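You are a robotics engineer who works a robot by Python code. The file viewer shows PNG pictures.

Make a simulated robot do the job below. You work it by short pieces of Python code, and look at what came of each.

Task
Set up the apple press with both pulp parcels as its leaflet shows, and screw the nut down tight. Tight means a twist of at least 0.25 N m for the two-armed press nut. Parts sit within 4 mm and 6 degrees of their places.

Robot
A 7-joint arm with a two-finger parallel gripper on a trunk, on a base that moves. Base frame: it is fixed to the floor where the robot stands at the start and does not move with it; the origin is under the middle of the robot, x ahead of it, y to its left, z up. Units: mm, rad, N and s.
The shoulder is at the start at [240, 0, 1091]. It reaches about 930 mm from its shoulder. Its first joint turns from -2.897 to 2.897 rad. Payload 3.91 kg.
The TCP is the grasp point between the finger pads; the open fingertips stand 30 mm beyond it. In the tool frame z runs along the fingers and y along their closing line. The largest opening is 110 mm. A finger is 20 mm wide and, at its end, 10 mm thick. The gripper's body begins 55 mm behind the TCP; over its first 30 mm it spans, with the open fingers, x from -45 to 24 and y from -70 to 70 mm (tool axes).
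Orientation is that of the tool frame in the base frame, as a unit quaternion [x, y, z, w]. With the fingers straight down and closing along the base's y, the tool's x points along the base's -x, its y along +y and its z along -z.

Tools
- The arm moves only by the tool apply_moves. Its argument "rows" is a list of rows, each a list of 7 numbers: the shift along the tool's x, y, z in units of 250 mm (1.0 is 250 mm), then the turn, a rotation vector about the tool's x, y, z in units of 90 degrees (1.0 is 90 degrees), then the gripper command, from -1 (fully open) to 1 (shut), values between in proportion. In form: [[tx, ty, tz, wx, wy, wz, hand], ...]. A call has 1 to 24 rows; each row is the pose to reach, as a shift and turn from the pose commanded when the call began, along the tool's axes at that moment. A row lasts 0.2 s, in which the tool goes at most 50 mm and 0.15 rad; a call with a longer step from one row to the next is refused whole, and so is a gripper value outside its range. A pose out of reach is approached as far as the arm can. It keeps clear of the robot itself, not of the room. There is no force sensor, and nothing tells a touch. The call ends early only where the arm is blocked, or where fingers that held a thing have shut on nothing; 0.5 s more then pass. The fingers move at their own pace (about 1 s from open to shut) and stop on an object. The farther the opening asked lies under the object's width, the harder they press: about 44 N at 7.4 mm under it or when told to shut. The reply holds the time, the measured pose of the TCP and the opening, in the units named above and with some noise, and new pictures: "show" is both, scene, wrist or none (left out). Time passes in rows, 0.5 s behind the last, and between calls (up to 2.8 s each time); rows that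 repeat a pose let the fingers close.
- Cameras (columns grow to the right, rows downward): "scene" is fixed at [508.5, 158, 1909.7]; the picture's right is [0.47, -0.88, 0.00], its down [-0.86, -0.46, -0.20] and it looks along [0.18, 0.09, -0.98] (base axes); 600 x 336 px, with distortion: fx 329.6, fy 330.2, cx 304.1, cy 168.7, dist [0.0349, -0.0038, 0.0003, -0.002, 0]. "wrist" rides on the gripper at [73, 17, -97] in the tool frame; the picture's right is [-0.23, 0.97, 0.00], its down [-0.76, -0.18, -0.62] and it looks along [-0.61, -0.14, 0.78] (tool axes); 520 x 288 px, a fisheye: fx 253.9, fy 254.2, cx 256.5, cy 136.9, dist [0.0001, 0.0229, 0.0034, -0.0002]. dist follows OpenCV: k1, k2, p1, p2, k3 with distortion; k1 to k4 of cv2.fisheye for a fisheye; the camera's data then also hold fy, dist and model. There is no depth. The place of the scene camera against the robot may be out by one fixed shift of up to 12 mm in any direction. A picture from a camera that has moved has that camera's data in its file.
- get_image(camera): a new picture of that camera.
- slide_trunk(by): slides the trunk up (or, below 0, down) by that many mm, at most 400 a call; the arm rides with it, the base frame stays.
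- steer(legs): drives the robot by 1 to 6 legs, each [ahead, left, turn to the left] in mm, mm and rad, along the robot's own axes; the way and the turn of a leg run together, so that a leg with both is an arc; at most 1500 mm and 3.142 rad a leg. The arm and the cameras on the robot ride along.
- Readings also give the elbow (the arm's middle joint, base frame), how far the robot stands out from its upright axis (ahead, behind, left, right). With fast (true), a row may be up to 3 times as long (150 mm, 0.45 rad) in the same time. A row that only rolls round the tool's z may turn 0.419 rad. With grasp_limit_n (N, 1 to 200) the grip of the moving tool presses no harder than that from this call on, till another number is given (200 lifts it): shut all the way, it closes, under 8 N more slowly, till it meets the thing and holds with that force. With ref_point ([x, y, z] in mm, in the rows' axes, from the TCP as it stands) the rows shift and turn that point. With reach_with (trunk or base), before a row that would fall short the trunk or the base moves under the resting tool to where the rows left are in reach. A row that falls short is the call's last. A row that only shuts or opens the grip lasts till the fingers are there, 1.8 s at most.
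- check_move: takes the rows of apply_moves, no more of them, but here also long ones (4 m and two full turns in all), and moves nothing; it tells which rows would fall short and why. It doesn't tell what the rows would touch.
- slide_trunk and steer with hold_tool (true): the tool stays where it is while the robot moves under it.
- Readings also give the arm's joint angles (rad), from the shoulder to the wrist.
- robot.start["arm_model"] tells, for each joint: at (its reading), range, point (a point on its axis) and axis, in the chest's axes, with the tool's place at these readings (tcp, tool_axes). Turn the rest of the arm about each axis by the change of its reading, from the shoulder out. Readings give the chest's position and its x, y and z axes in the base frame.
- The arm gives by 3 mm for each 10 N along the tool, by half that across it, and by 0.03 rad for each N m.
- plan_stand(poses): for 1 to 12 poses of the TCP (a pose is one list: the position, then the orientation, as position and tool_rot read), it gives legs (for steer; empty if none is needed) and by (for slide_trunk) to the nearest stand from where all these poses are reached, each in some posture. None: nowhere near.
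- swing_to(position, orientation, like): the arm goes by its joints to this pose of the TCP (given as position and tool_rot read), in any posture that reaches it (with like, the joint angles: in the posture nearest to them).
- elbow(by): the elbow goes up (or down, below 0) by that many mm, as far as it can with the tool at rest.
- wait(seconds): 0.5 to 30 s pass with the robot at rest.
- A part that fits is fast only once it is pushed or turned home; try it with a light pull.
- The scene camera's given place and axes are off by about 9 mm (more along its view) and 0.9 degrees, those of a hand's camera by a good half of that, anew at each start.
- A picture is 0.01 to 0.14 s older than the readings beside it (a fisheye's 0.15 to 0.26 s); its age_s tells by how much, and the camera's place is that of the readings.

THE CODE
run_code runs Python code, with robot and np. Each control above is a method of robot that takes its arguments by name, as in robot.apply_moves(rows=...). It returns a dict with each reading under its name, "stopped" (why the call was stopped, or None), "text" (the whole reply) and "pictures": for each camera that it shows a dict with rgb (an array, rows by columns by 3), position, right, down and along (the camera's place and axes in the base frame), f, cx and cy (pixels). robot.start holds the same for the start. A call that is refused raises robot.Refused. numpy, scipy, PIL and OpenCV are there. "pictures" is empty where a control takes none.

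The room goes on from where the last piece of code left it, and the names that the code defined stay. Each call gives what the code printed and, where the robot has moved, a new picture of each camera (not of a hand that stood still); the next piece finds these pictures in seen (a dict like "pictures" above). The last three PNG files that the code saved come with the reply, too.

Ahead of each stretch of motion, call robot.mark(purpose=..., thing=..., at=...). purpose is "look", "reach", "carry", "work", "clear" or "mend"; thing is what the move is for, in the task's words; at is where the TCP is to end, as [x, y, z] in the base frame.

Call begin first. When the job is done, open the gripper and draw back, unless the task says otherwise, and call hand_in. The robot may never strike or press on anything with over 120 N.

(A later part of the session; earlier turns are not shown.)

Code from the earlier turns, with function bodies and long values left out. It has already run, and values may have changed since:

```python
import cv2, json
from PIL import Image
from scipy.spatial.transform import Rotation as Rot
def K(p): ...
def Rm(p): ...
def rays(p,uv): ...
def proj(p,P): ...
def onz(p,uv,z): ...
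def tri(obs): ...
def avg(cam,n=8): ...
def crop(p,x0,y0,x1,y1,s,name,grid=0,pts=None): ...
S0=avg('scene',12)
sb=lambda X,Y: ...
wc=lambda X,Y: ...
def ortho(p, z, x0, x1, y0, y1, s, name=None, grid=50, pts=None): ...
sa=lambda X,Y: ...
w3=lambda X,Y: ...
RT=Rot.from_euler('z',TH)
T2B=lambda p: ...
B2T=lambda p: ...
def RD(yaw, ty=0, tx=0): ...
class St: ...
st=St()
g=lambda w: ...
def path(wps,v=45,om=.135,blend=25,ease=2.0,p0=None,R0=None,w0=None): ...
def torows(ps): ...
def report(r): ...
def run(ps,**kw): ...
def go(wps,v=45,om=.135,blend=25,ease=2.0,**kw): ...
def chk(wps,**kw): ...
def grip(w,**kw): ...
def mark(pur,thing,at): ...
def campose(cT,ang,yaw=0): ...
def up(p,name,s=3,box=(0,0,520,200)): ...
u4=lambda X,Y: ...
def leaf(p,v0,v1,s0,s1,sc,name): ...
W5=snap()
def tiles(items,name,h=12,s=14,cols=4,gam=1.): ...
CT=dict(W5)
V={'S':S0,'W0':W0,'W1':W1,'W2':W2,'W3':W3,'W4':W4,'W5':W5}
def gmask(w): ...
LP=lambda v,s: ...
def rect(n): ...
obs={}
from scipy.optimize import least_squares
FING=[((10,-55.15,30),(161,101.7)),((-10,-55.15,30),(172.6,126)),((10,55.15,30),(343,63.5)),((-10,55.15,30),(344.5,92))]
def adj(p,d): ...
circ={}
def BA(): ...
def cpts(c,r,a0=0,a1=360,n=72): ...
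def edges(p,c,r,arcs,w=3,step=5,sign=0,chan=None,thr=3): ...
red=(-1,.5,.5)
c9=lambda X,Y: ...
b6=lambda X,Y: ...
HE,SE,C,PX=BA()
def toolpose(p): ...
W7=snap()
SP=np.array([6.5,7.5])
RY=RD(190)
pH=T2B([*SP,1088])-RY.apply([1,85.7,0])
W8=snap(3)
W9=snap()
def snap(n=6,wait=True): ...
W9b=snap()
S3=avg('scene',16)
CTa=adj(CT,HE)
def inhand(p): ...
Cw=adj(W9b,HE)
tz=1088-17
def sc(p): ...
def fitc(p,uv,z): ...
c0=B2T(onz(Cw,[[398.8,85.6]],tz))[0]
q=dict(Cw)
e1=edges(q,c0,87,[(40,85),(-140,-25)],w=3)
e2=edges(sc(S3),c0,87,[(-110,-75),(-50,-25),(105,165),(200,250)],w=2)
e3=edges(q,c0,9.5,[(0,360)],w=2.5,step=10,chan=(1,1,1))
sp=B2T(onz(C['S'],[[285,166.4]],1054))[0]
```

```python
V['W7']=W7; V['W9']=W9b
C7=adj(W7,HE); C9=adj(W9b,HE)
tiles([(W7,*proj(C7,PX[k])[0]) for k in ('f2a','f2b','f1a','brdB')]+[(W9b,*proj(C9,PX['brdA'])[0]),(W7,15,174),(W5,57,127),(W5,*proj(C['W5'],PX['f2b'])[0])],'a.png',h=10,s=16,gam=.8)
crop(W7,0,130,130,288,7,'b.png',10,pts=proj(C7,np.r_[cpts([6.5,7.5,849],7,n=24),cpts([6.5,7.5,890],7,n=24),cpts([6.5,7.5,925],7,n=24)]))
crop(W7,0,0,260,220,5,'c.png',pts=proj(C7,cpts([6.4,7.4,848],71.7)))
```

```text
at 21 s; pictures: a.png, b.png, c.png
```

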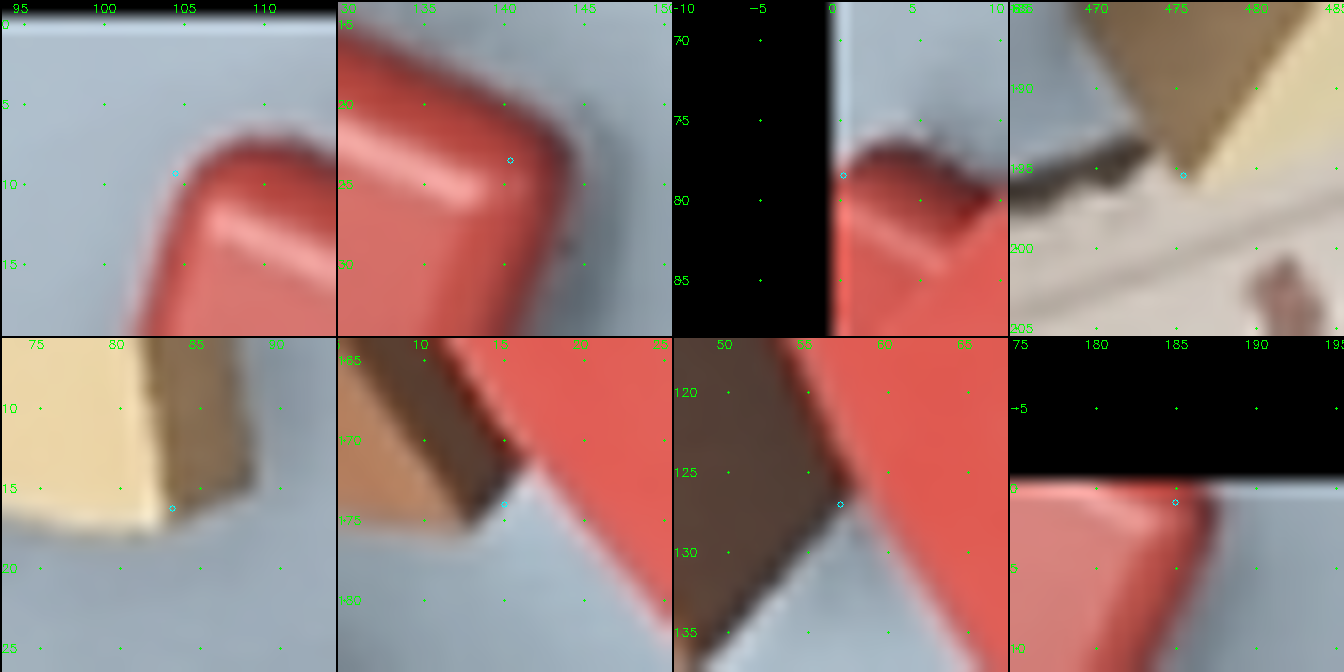

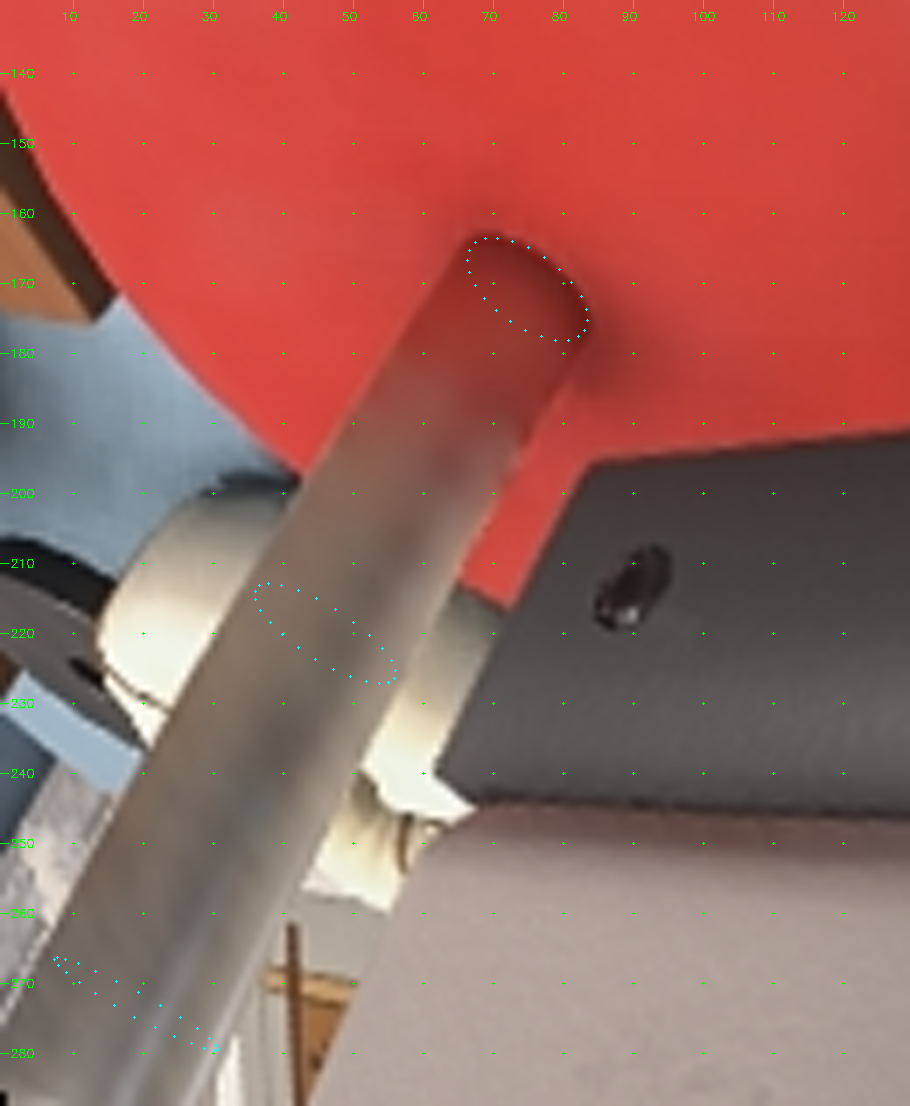

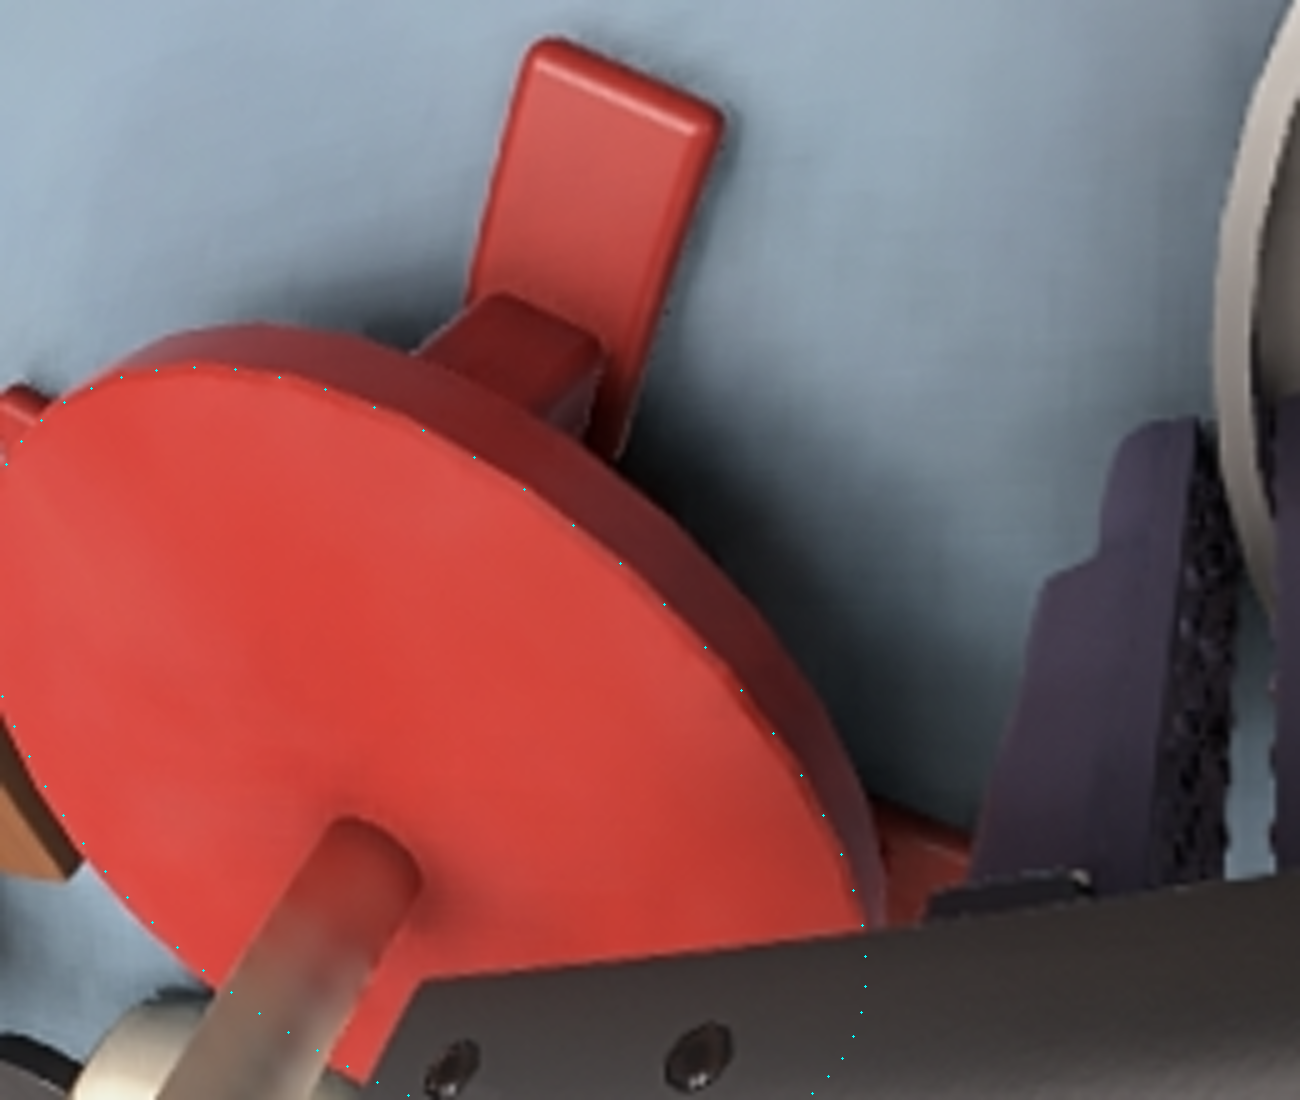

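```python
import inspect
obs['spb']['W7']=(75,170.5); obs['brdB']['W7']=(475.9,196.4); obs['brdA']['W9']=(82.8,17.6); obs['blkB']['W7']=(12.9,175.9); obs['brdA0']['W9']=(88.5,15.2)
obs['held']={'S':(300.5,125.7),'W9':(398.8,85.6)}
circ['plate']['e']['W7']=np.r_[edges(C7,[6.4,7.4,848],71.7,[(-115,-45)],w=3,chan=red),edges(C7,[6.4,7.4,848],71.7,[(70,185)],w=3,chan=(-1,0,0))]
circ['plate']['e']['W5']=edges(C['W5'],[6.4,7.4,848],71.7,[(-122,-60),(-35,8)],w=2,chan=red)
circ['plate']['e']['W1']=edges(C['W1'],[6.4,7.4,848],71.7,[(-30,-10),(75,120)],w=2,chan=red)
LOOSE={'W1':2,'W2':4,'W3':4,'W4':4,'W5':4}
def BA():
    vn=list(V); pn=list(obs); cn=list(circ)
    X0=np.array([tri([(adj(V[n],SE if n=='S' else HE),np.array(uv)) for n,uv in obs[k].items()])[0] for k in pn])
    idx={n:[i for i,k in enumerate(pn) if n in obs[k]] for n in vn}; UV={n:np.array([obs[pn[i]][n] for i in idx[n]]).reshape(-1,2) for n in vn}
    nv=6+6*len(vn)
    def cams(x): return {n:adj(V[n],x[6+6*i:12+6*i]+(0 if n=='S' else x[:6])) for i,n in enumerate(vn)}
    def f(x,show=False):
        C=cams(x); X=x[nv:nv+3*len(pn)].reshape(-1,3); CC=x[nv+3*len(pn):].reshape(-1,4); r=[x[:3]/3.5,x[3:6]/.35]
        for i,n in enumerate(vn):
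            d=x[6+6*i:12+6*i]; L=LOOSE.get(n,1); r+=[d[:3]/(9 if n=='S' else .6*L),d[3:]/(.6 if n=='S' else .1*L)]
            if len(idx[n]):
                e=(proj(C[n],X[idx[n]])-UV[n]).ravel(); r.append(e/.3)
                if show: print(n,len(idx[n]),'rms',np.sqrt(np.mean(e**2)).round(2),d.round(2))
        for c,k in zip(CC,cn):
            for n,uv in circ[k]['e'].items():
                P=onz(C[n],uv,c[2]); d=P-c[:3]; Q=c[:3]+d/np.linalg.norm(d,axis=1)[:,None]*c[3]
                tg=np.cross([0,0,1],d); a=proj(C[n],Q); t=proj(C[n],Q+tg*.001)-a; t/=np.linalg.norm(t,axis=1)[:,None]
                e=(uv-a)[:,0]*t[:,1]-(uv-a)[:,1]*t[:,0]; r.append(e/.3*min(1,np.sqrt(12/len(e))))
                if show: print(k,n,len(e),np.sqrt(np.mean(e**2)).round(2))
        e=proj(adj(CT,x[:6]),[a for a,b in FING])-[b for a,b in FING]; r.append(e.ravel()/.8)
        if show: print('fing',e.ravel().round(1))
        return np.concatenate(r)
    x0=np.r_[np.zeros(nv),X0.ravel(),np.array([circ[k]['x'] for k in cn]).ravel()]; x0[:6]=HE; x0[6:12]=SE
    s=least_squares(f,x0,loss='soft_l1',x_scale='jac',max_nfev=40)
    f(s.x,True); print('HE',s.x[:6],'+-',np.sqrt(np.diag(np.linalg.inv(s.jac.T@s.jac))[:6]))
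    X=dict(zip(pn,s.x[nv:nv+3*len(pn)].reshape(-1,3)))
    for k in pn:
        if k[0]!='L': print(k,B2T(X[k]).round(1))
    for c,k in zip(s.x[nv+3*len(pn):].reshape(-1,4),cn): circ[k]['x']=c; print(k,B2T(c[:3]).round(1),c[3].round(1))
    return s.x[:6],s.x[6:12],cams(s.x),X
HE,SE,C,PX=BA(); CTa=adj(CT,HE)
```

```text
S 20 rms 0.32 [-7.65  7.72 12.31  0.48 -0.34 -1.14]
W0 31 rms 0.16 [-0.16 -0.19  0.03  0.04 -0.05 -0.01]
W1 21 rms 0.21 [ 2.46  0.61 -0.08 -0.08 -0.01 -0.07]
W2 25 rms 0.06 [ 1.46 -0.02  0.3  -0.11 -0.25 -0.02]
W3 18 rms 0.08 [-0.23  0.93 -1.35  0.08  0.13  0.15]
W4 26 rms 0.06 [ 0.32  0.27 -0.86 -0.09  0.08  0.58]
W5 11 rms 0.23 [-0.05 -0.53 -0.32 -0.39 -0.14 -0.04]
W7 3 rms 0.22 [-0.13  0.01  0.17  0.05  0.11  0.05]
W9 3 rms 0.04 [ 0.1  -0.01 -0.13 -0.01  0.01 -0.03]
plate W5 18 0.16
plate W1 13 0.55
plate W0 24 0.12
plate S 25 0.1
plate W7 34 0.64
tray W5 33 0.23
tray W1 30 0.14
tray S 35 0.15
fing [-0.2 -0.4  0.6  0.7 -0.3 -0.9 -0.1  0.9]
HE [ 2.442  4.248 -0.543  0.28   0.23   0.068] +- [0.426 0.55  0.709 0.146 0.11  0.115]
f2a [-74.3  67.9 816.6]
f2b [-58.6  85.  815.8]
f1a [-70.9 -55.  814.8]
f1b [-55.2 -71.8 816.3]
blkA [-95.7 -87.8 831.3]
blkB [  11.  -113.3  832.3]
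brdA [ 33.3 356.7 829.5]
brdB [156.3 343.3 827.4]
tube [ -2.1 220.  829.9]
spb [  8.5   4.4 845.9]
ballR [155.2 174.9 823.8]
ballL [156.7 312.7 829.6]
nut [157.  245.5 834.6]
brd2A [125.6  34.2 825.1]
brd2B [128.3 -90.6 823.3]
brdA0 [ 33.1 356.1 813.8]
blkA0 [-95.4 -88.7 808.3]
held [   4.3    9.9 1074.8]
plate [  5.9   8.5 848.7] 71.6
tray [ -2.3 218.9 833. ] 86.4
at 21 s; pictures: none, as the robot has not moved
```

```python
SP=np.array([6.0,8.4])
off=st.R.inv().apply(T2B([3.6,8.8,1088])-st.p); print(off)
RY=RD(192.2); at=lambda z:T2B([*SP,z])-RY.apply(off)
mark("carry","juice tray",at(886))
go([(at(1081),RY),(at(1065),RY)],v=10,blend=4,ease=1)
W10=snap(); S4=avg('scene',8)
crop(W10,355,45,430,115,8,'a.png',10); crop(S4,262,88,342,175,8,'b.png',10)
```

```text
[-1.63  83.916  0.   ]
t 22.3 T [ -11.4   92.4 1064.4] err [-1.5  1.4 -0.6] rerr [-0.34 -0.06 -0.47] w 1.7 q [-1.33, 1.941, 1.319, 2.009, 1.124, 1.621, -0.944] elbowT [-297.  312. 1237.] trunk [-610.0, 72.0]  
pic tool T [  -8.9   90.7 1064.2] read [ -11.2   92.3 1064.4] errT [ 1.2 -0.  -0.8] [-0.22  0.21 -0.44] w 1.7
at 23 s; pictures: scene, wrist, a.png, b.png
```

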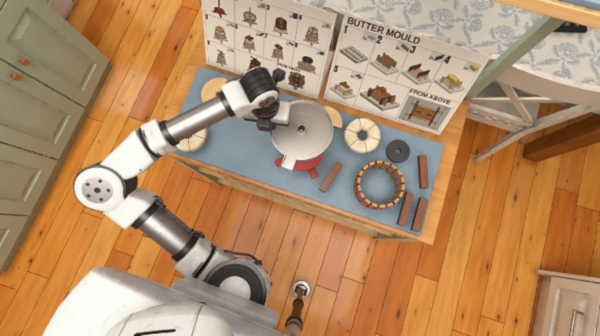

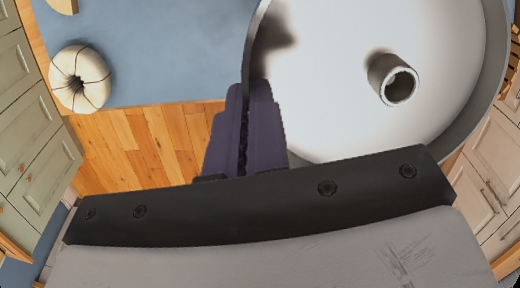

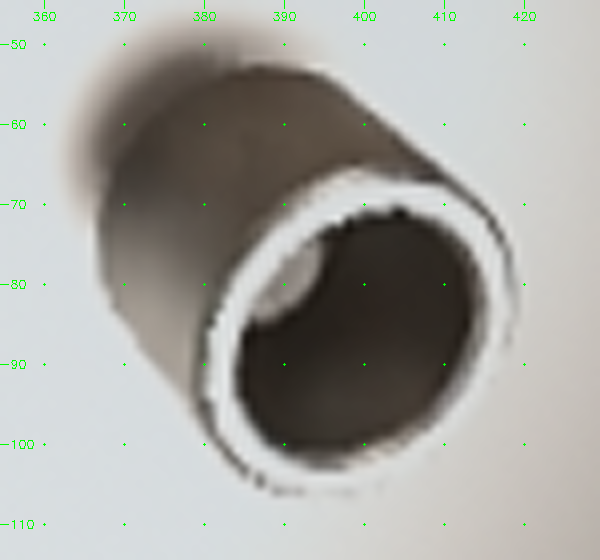

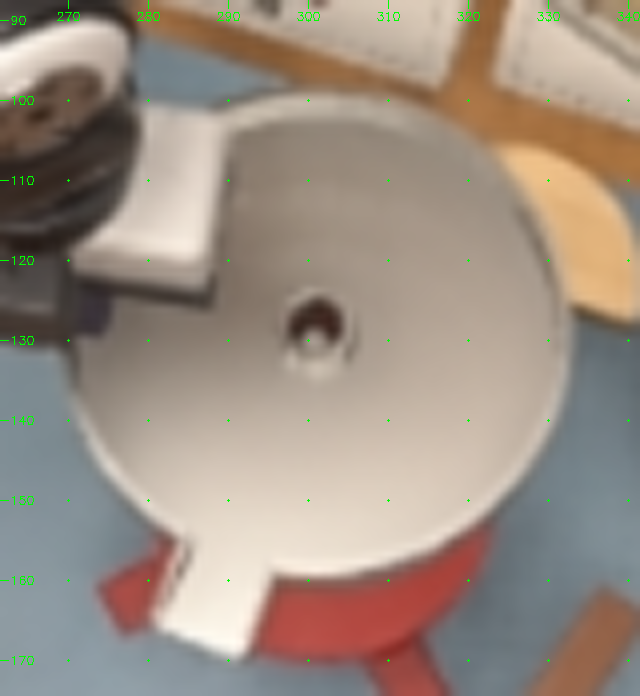

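```python
go([(at(1036),RY)],v=12,ease=1)
W11=snap()
Cw=adj(W11,HE)
crop(W11,355,45,445,125,10,'a.png',10,pts=proj(Cw,cpts([*SP,1036],7,n=24)))
```

```text
t 23.8 T [ -11.6   92.1 1036.2] err [-1.7  1.   0.2] rerr [-0.15  0.2  -0.22] w 1.7 q [-1.328, 1.915, 1.375, 2.046, 1.173, 1.58, -0.963] elbowT [-295.  317. 1224.] trunk [-610.0, 72.0]  
pic tool T [  -9.6   90.7 1033.8] read [ -11.6   92.1 1036.4] errT [ 0.5 -0.1 -2.2] [-0.03  0.08 -0.35] w 1.7
at 24 s; pictures: scene, wrist, a.png
```

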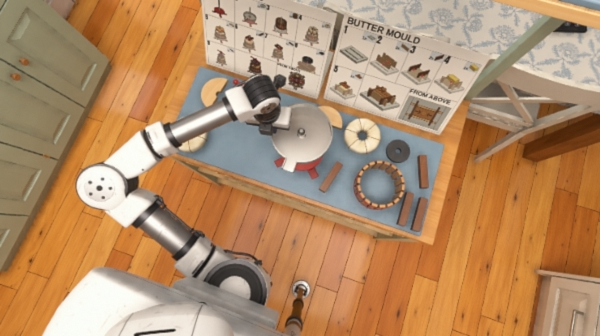

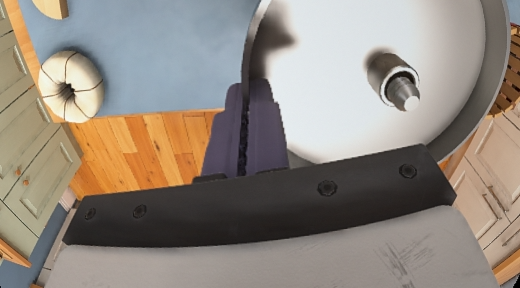

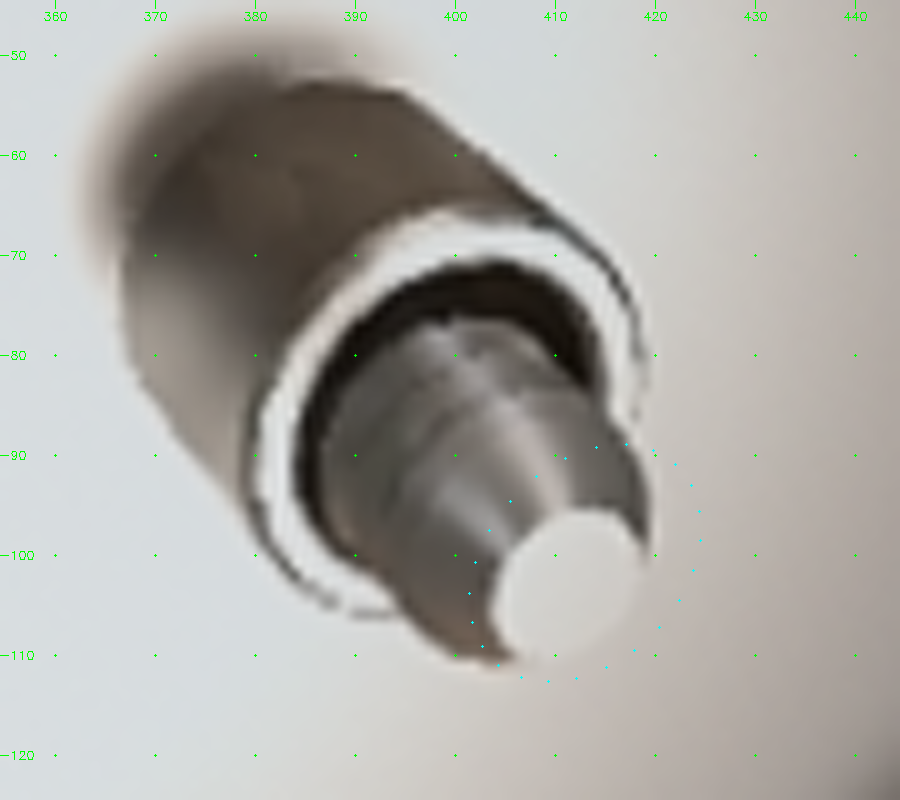

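```python
print(B2T(onz(Cw,[[411.3,103]],1036)))
SP=np.array([5.4,8.8])
go([(at(886),RY)],v=28,ease=3)
W12=snap(); S5=avg('scene',8)
crop(W12,200,0,520,288,3,'a.png'); crop(S5,262,110,342,190,9,'b.png',10)
```

```text
[[   4.863    9.238 1036.   ]]
t 26.5 T [-10.4  90.3 886.4] err [ 0.5 -0.8  0.4] rerr [-0.23 -0.04 -0.22] w 1.7 q [-1.288, 1.756, 1.688, 2.131, 1.473, 1.372, -1.031] elbowT [-278.  326. 1158.] trunk [-610.0, 72.0]  
pic tool T [-11.3  90.7 885. ] read [-10.4  90.3 886.4] errT [-0.6 -0.5 -1. ] [-0.09 -0.04 -0.24] w 1.7
at 27 s; pictures: scene, wrist, a.png, b.png
```

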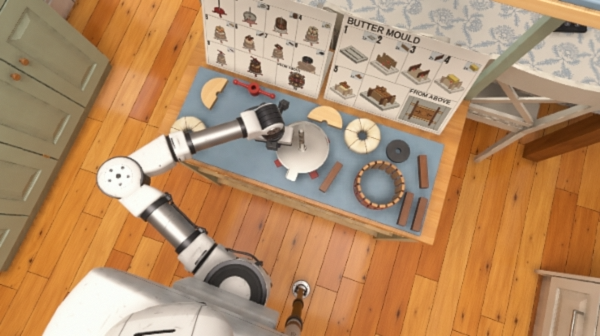

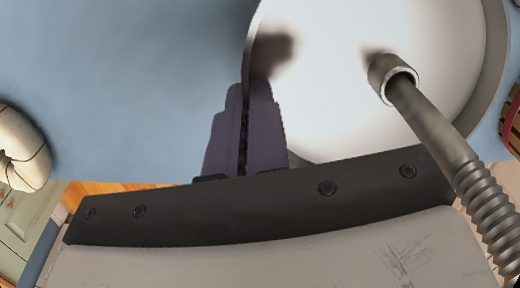

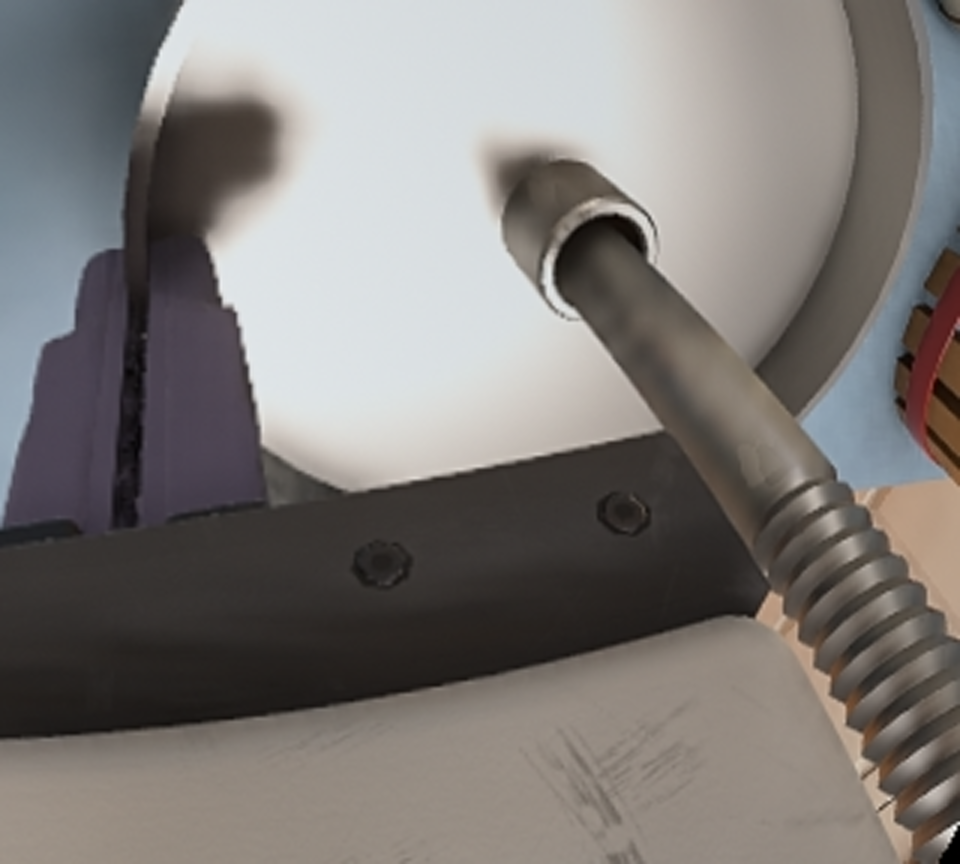

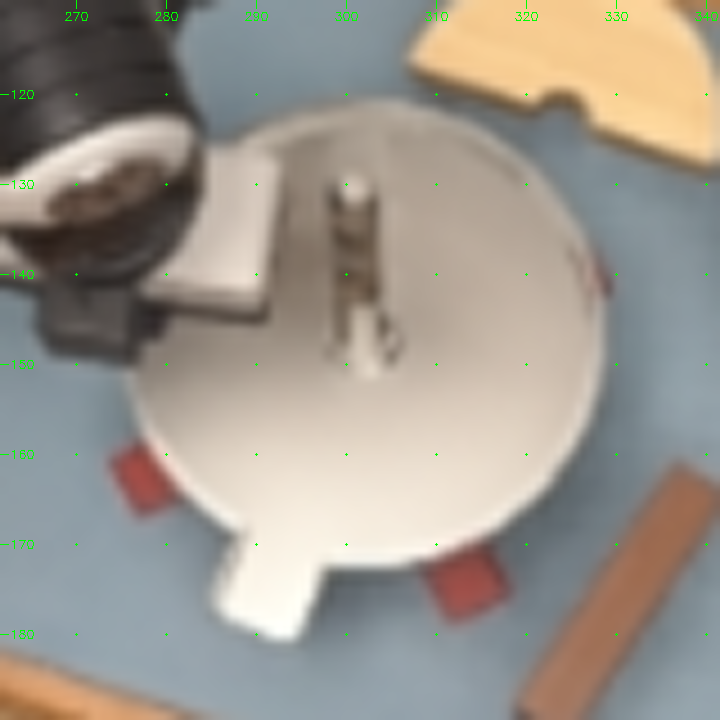

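```python
sp=B2T(onz(C['S'],[[289.6,179.2]],852))[0]; print(sp,np.degrees(np.arctan2(sp[1]-SP[1],sp[0]-SP[0])))
def orthoT(p,z,c,h,s,pts=None,grid=20):
    t=(h-(np.arange(int(2*h*s))+.5)/s); U,Vv=np.meshgrid(c[0]+t,c[1]+t,indexing='ij')
    uv=proj(p,T2B(np.stack([U.ravel(),Vv.ravel(),np.full(U.size,z)],1))).reshape(*U.shape,2).astype(np.float32)
    im=cv2.remap(p['rgb'],uv[...,0],uv[...,1],cv2.INTER_CUBIC)
    px=lambda u,v:(int((c[1]+h-v)*s),int((c[0]+h-u)*s))
    us=np.arange(np.ceil((c[0]-h)/grid)*grid,c[0]+h,grid); vs=np.arange(np.ceil((c[1]-h)/grid)*grid,c[1]+h,grid)
    for u in us:
        cv2.putText(im,str(int(u)),(2,px(u,0)[1]+4),0,.4,(0,255,0),1)
        for v in vs: cv2.circle(im,px(u,v),1,(0,255,0),-1)
    for v in vs: cv2.putText(im,str(int(v)),(px(0,v)[0]-14,12),0,.4,(0,255,0),1)
    if pts is not None:
        for q in B2T(pts): cv2.circle(im,px(q[0],q[1]),1,(0,255,255),-1)
    return im
def save(ims,name): Image.fromarray(np.hstack(ims)).save(name)
X,e=tri([(C['S'],sb(1104,596)),(C['W1'],w3(594,262))]); print(B2T(X),e)
bk=B2T(X)
save([orthoT(C[n],bk[2],bk,95,4,cpts(bk,74.5)) for n in ('S','W1')],'a.png')
save([orthoT(C[n],bk[2],bk,95,4,cpts(bk,74.5)) for n in ('W0',)],'b.png')
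```

```text
[-104.11     9.474  852.   ] 179.64760100227966
[ -23.401 -265.018  876.34 ] [array([0.1, 0.2]), array([0.4, 0.2])]
at 27 s; pictures: a.png, b.png
```

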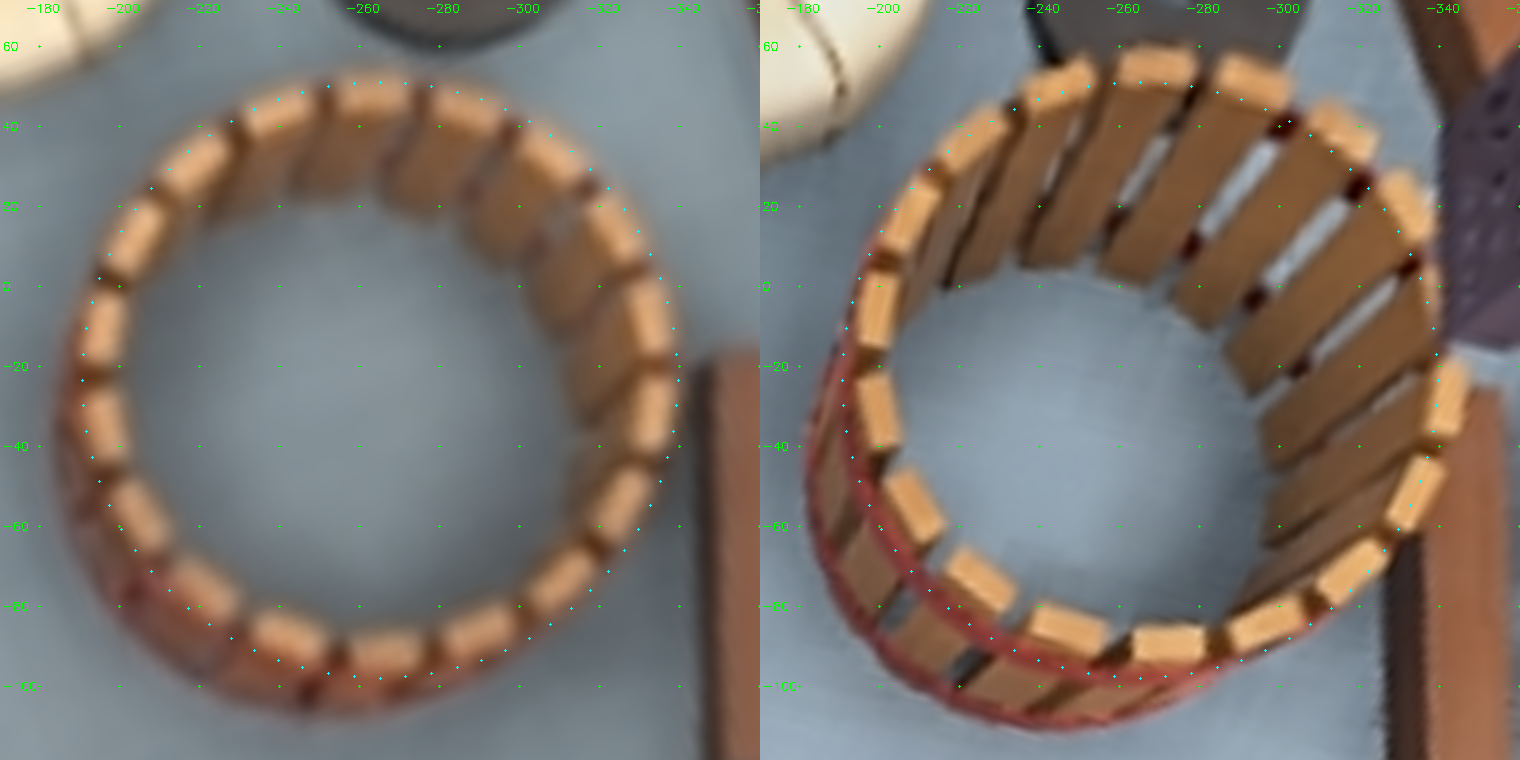

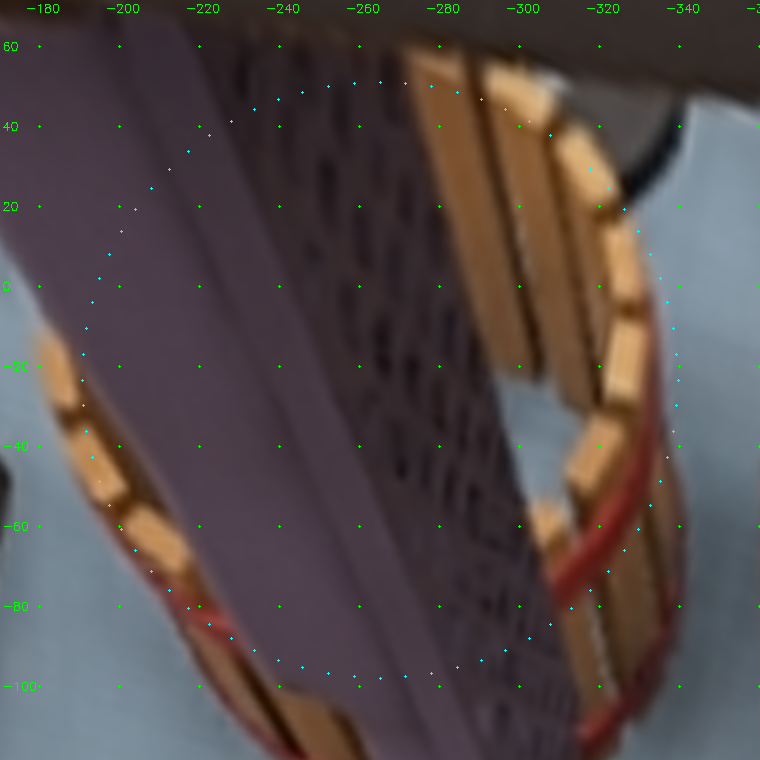

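```python
AM=robot.start['arm_model']; AT=np.array(AM['at']); AP=np.array(AM['point']); AX=np.array(AM['axis']); AX/=np.linalg.norm(AX,axis=1)[:,None]; RG=np.array(AM['range'])
def fk(q,r=None):
    r=r or st.r; M=np.array(r['chest axes']).T; t=np.array(r['chest position']); pts=[];axs=[]
    for i in range(7):
        pts.append(M@AP[i]+t); axs.append(M@AX[i]); D=Rot.from_rotvec(AX[i]*(q[i]-AT[i])).as_matrix(); t=t+M@(AP[i]-D@AP[i]); M=M@D
    return M@np.array(AM['tcp'])+t,Rot.from_matrix(M@np.array(AM['tool_axes']).T),np.array(pts),np.array(axs)
def ik(q,p,R,r=None):
    q=np.array(q,float)
    for _ in range(30):
        x,Rr,pts,axs=fk(q,r); e=np.r_[(p-x)/1000,(R*Rr.inv()).as_rotvec()]
        if np.linalg.norm(e)<1e-5: break
        J=np.r_[np.cross(axs,x-pts).T/1000,axs.T]; dq=np.linalg.pinv(J,1e-3)@e
        lim=(q+dq>RG[:,1]-.03)|(q+dq<RG[:,0]+.03)
        if lim.any(): J[:,lim]=0; dq=np.linalg.pinv(J,1e-3)@e
        q+=dq*min(1,.2/np.abs(dq).max())
    return q
def segd(a,b,top=1036):
    t=np.linspace(0,1,40)[:,None]; P=B2T(a+(b-a)*t); return np.sqrt(((P[:,:2]-SP)**2).sum(1)+np.maximum(P[:,2]-top,0)**2).min()
def sim(ps,q=None,r=None,every=4):
    q=st.q if q is None else q
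    for i,(p,R,w) in enumerate(ps):
        q=ik(q,p,R,r); x,_,pts,_=fk(q,r)
        if i%every==0 or i==len(ps)-1: print(i,B2T(p).round(0),'q',q.round(2),'elb',B2T(pts[3]).round(0),'fore',round(min(segd(pts[4],pts[5]),segd(pts[3],pts[4]))),'hand',round(segd(pts[5],x+R.apply([0,0,30]))),'miss',np.linalg.norm(x-p).round())
    return q
for (p0,Ra,r0),(p1,Rb,r1) in list(zip(st.log[:-1],st.log[1:])):
    q=np.array(r0['joint angles'])
    for p,R,w in path([(p1,Rb)],p0=p0,R0=Ra): q=ik(q,p,R,r1)
    print((q-r1['joint angles']).round(2),(fk(r1['joint angles'],r1)[0]-p1).round(1))
```

```text
[ 0.    0.    0.   -0.   -0.   -0.01 -0.  ] [-1.   0.  -0.2]
[ 0.    0.   -0.01 -0.    0.    0.    0.  ] [-0.5 -1.4 -3. ]
[ 0. -0.  0. -0.  0.  0.  0.] [-0.1 -0.7  1.2]
[-0.01 -0.   -0.    0.    0.    0.01  0.01] [ 2.1 -2.4 -0.4]
[-0.01 -0.    0.    0.    0.   -0.    0.  ] [ 1.7 -1.7  0.1]
[ 0.01 -0.02 -0.02 -0.    0.01  0.02 -0.01] [ 0.6  0.4 -2.8]
[-0.05  0.16  0.09  0.   -0.11 -0.14  0.08] [ 0.6  0.  -0.4]
[-0.    0.02  0.01 -0.   -0.01 -0.01 -0.  ] [ 0.1 -0.6 -0.9]
[-0.  0. -0. -0.  0.  0. -0.] [-0.4 -0.3 -1.4]
[-0.   -0.   -0.    0.    0.    0.01 -0.01] [ 1.4 -0.7  0.2]
at 27 s; pictures: none, as the robot has not moved
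```

```python
t=B2T(st.p)
wps=[(T2B([t[0],t[1],930]),None,24),(T2B([-50,70,1090]),RD(190)),(T2B([-50,-120,1090]),RD(190),34),(T2B([-37,-195.5,990]),RD(190)),(T2B([-37,-195.5,892]),RD(190))]
sim(path(wps),every=2);
```

```text
0 [-11.  91. 897.] q [-1.3   1.77  1.66  2.13  1.45  1.39 -1.03] elb [-279.  326. 1164.] fore 107 hand 84 miss 0.0
2 [-21.  85. 973.] q [-1.34  1.86  1.49  2.14  1.28  1.48 -1.01] elb [-294.  322. 1202.] fore 164 hand 81 miss 0.0
4 [ -42.   74. 1059.] q [-1.38  1.96  1.29  2.13  1.1   1.59 -0.99] elb [-313.  313. 1240.] fore 242 hand 81 miss 0.0
6 [ -50.   13. 1090.] q [-1.27  2.04  1.22  2.13  1.    1.59 -1.12] elb [-284.  287. 1269.] fore 265 hand 60 miss 0.0
8 [ -50.  -77. 1090.] q [-1.04  2.13  1.27  2.11  0.95  1.52 -1.31] elb [-229.  238. 1295.] fore 275 hand 105 miss 0.0
10 [ -45. -147. 1054.] q [-0.8   2.12  1.4   2.09  1.01  1.44 -1.47] elb [-173.  190. 1289.] fore 256 hand 164 miss 0.0
12 [ -37. -195.  981.] q [-0.6   2.07  1.61  2.07  1.14  1.3  -1.58] elb [-128.  146. 1266.] fore 210 hand 208 miss 0.0
14 [ -37. -195.  903.] q [-0.54  1.98  1.79  2.1   1.3   1.19 -1.64] elb [-106.  137. 1234.] fore 155 hand 209 miss 0.0
15 [ -37. -195.  892.] q [-0.53  1.97  1.81  2.11  1.33  1.17 -1.65] elb [-102.  135. 1228.] fore 147 hand 209 miss 0.0
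at 27 s; pictures: none, as the robot has not moved
```

```python
mark("clear","juice tray",T2B([t[0],t[1],930]))
grip(22)
p=T2B([-37,-195.5,945])
mark("reach","basket",p)
go([(T2B([t[0],t[1],945]),None,22),(T2B([-55,70,1075]),RD(190)),(T2B([-55,-80,1075]),RD(190),34),(T2B([-37,-195.5,990]),RD(190)),(p,RD(190))],blend=40)
W13=snap(); S6=avg('scene',8); Cw=adj(W13,HE)
save([orthoT(c,890,[-25,-263],95,4,cpts([-25,-263,890],68.5,n=18)) for c in (Cw,C['S'])],'a.png')
save([orthoT(sc(S6),873,SP,130,3,cpts([*SP,873],87))],'b.png')
```

```text
t 27.8 T [-10.3  90.7 886.3] err [ 0.5 -0.4  0.3] rerr [-0.09 -0.13  0.12] w 21.7 q [-1.29, 1.756, 1.688, 2.131, 1.473, 1.372, -1.037] elbowT [-278.  326. 1158.] trunk [-610.0, 72.0]  
t 31.0 T [ -39.6 -193.6  947.1] err [-2.8  1.5  2.1] rerr [-0.02  0.11  0.23] w 33.7 q [-0.592, 1.822, 1.555, 2.1, 1.346, 1.459, -1.674] elbowT [-102.  163. 1185.] trunk [-610.0, 72.0]  
pic tool T [ -38.5 -193.6  946. ] read [ -39.5 -193.3  947.5] errT [-1.5  1.9  1. ] [-0.03 -0.01  0.11] w 33.7
at 32 s; pictures: scene, wrist, a.png, b.png
```

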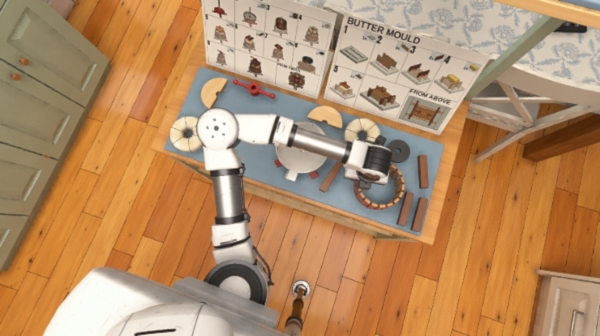

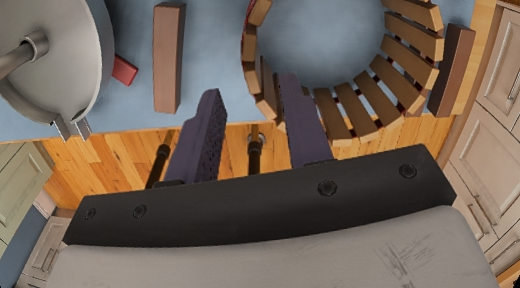

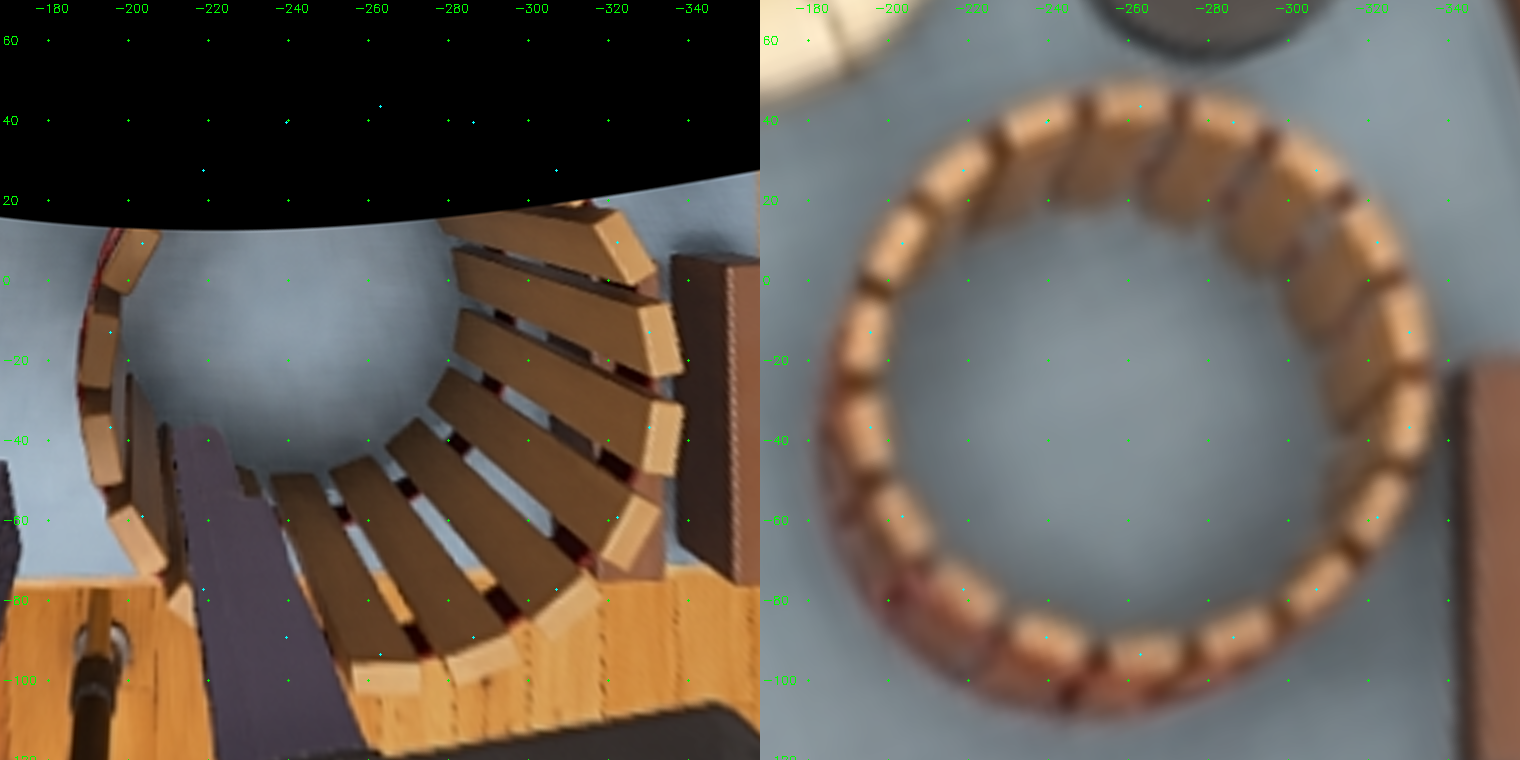

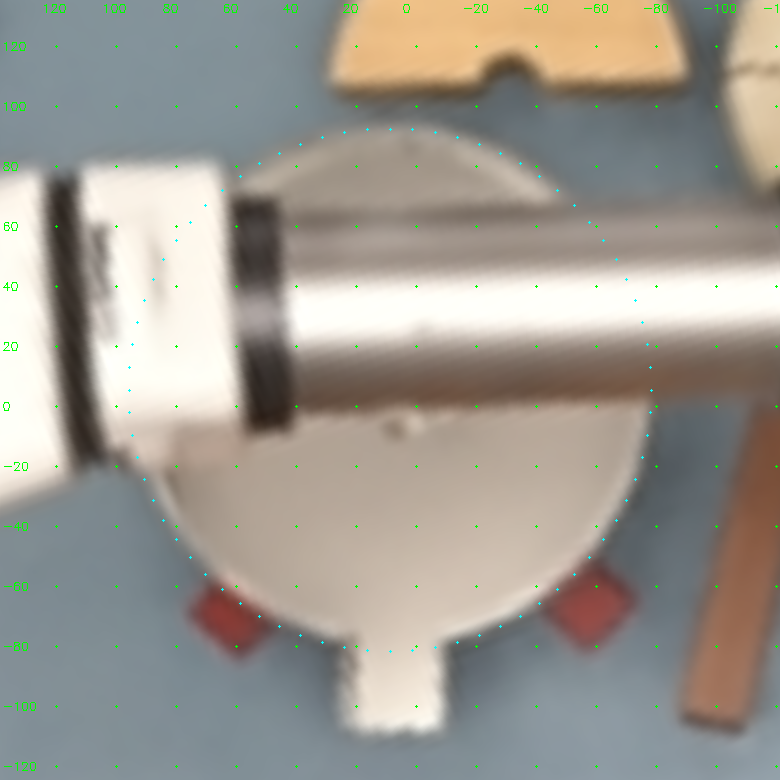

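```python
p=T2B([-38.5,-193.5,899])
mark("reach","basket",p)
go([(p,RD(191.4),34)],v=25,ease=1)
grip(0)
W14=snap(); Cw=adj(W14,HE)
save([orthoT(Cw,897,[-25,-261],95,4,cpts([-25.4,-260.3,897],68,n=18))],'a.png')
```

```text
t 32.5 T [ -37.5 -192.1  899.3] err [0.8 1.5 0.3] rerr [ 0.02 -0.11 -0.12] w 33.7 q [-0.578, 1.772, 1.658, 2.108, 1.44, 1.395, -1.707] elbowT [ -94.  156. 1163.] trunk [-610.0, 72.0]  
t 33.3 T [ -37.8 -192.   899.3] err [0.5 1.5 0.3] rerr [ 0.02 -0.11 -0.25] w 10.1 q [-0.578, 1.772, 1.658, 2.11, 1.44, 1.395, -1.707] elbowT [ -94.  156. 1163.] trunk [-610.0, 72.0]  
pic tool T [ -37.7 -193.6  899.1] read [ -37.7 -192.2  899.3] errT [ 0.8 -0.1  0.1] [-0.04  0.05 -0.29] w 10.1
at 34 s; pictures: scene, wrist, a.png
```

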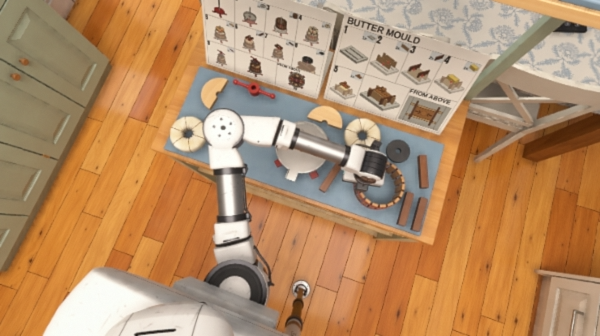

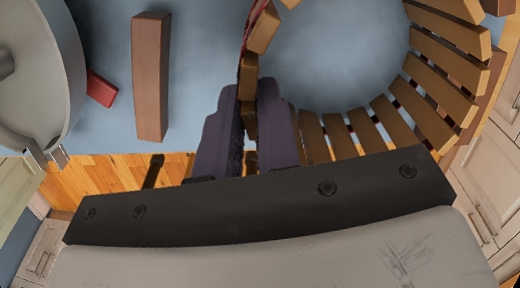

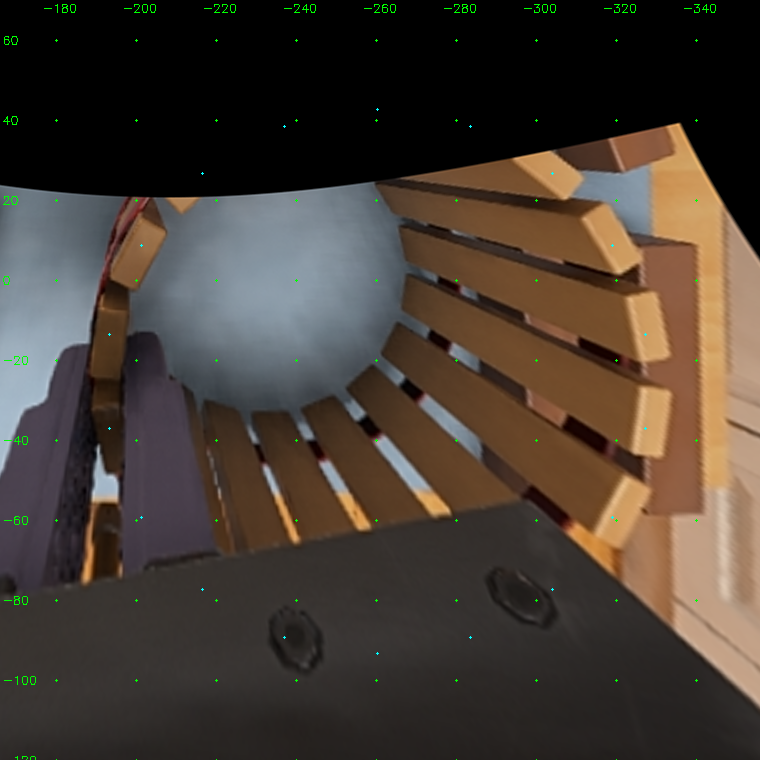

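```python
RY=RD(180.7); off=np.array([0,68.5,0]); at=lambda z:T2B([*SP,z])-RY.apply(off)
mark("carry","basket",at(942))
go([(T2B([-38.5,-193.5,950]),None),(T2B([-30,-150,1150]),RD(188)),(at(1150),RY),(at(1100),RY)],v=42,blend=36)
W15=snap(4); Cw=adj(W15,HE)
save([orthoT(Cw,1098,SP,95,4,cpts([*SP,1098],68.3,10.5,370.5,n=18))],'a.png')
```

```text
t 37.3 T [   0.5   77.5 1102.4] err [-4.  -0.5  2.4] rerr [0.46 0.04 0.06] w 10.1 q [-1.216, 1.861, 1.194, 1.923, 1.164, 1.81, -0.824] elbowT [-261.  307. 1210.] trunk [-610.0, 72.0]  
pic tool T [   2.7   77.3 1101.1] read [   0.9   77.3 1102.3] errT [-1.8  0.   1.1] [0.39 0.04 0.01] w 10.1
at 38 s; pictures: scene, wrist, a.png
```

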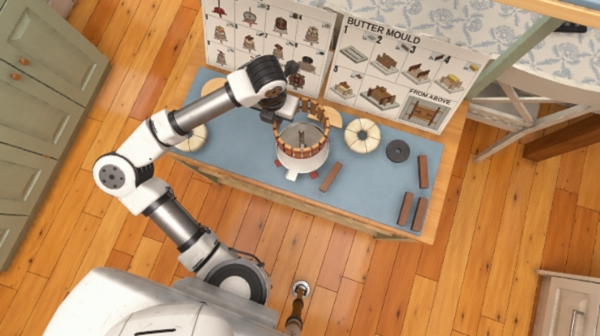

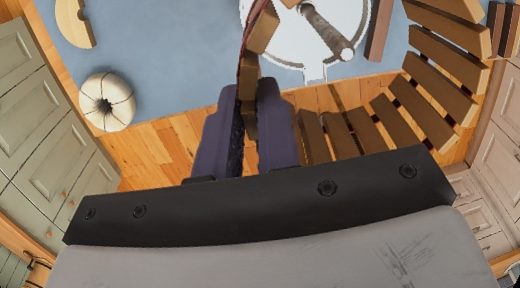

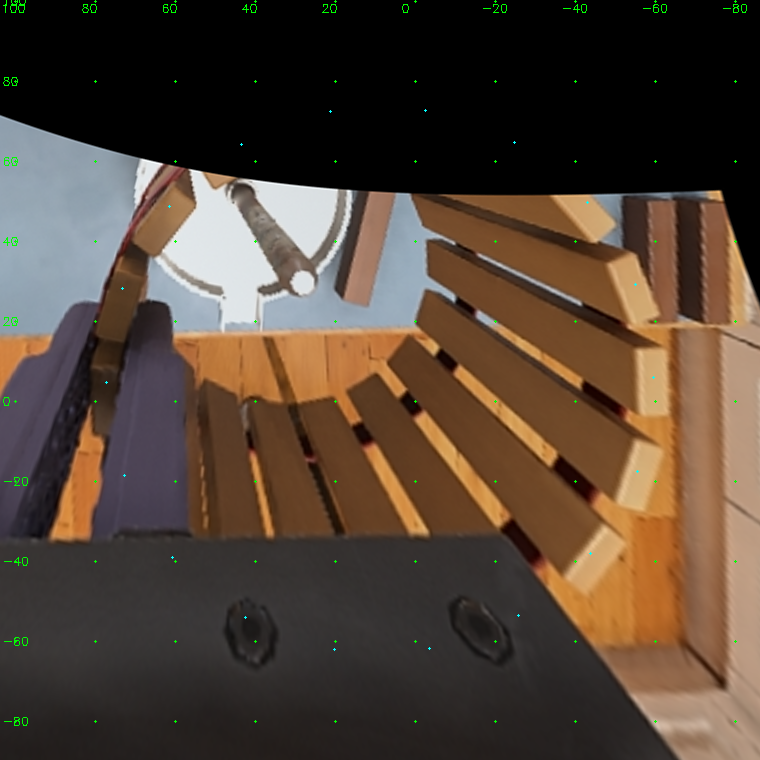

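```python
print(B2T(onz(Cw,[[347,53.5]],1036)))
go([(at(950),RY)],v=30,ease=2.5)
W16=snap(); Cw=adj(W16,HE); S7=avg('scene',10)
save([orthoT(c,948,SP,95,4,cpts([*SP,948],68.3,10.5,370.5,n=18)) for c in (Cw,sc(S7))],'a.png')
P=np.r_[cpts([*SP,860],64.3),cpts([*SP,870],10,n=24),cpts([*SP,950],7.5,n=24),cpts([*SP,990],7.5,n=24)]
crop(W16,220,0,520,230,5,'b.png',pts=proj(Cw,P))
```

```text
[[   4.151    9.238 1036.   ]]
t 39.8 T [  3.7  77.7 948.7] err [-0.9  0.2 -1.3] rerr [-0.   -0.    0.06] w 10.1 q [-1.243, 1.677, 1.471, 2.08, 1.429, 1.604, -0.857] elbowT [-260.  326. 1137.] trunk [-610.0, 72.0]  
pic tool T [  6.   76.3 948.7] read [  3.5  77.8 949.2] errT [ 1.4 -1.  -1.3] [-0.05 -0.09  0.05] w 10.1
at 40 s; pictures: scene, wrist, a.png, b.png
```

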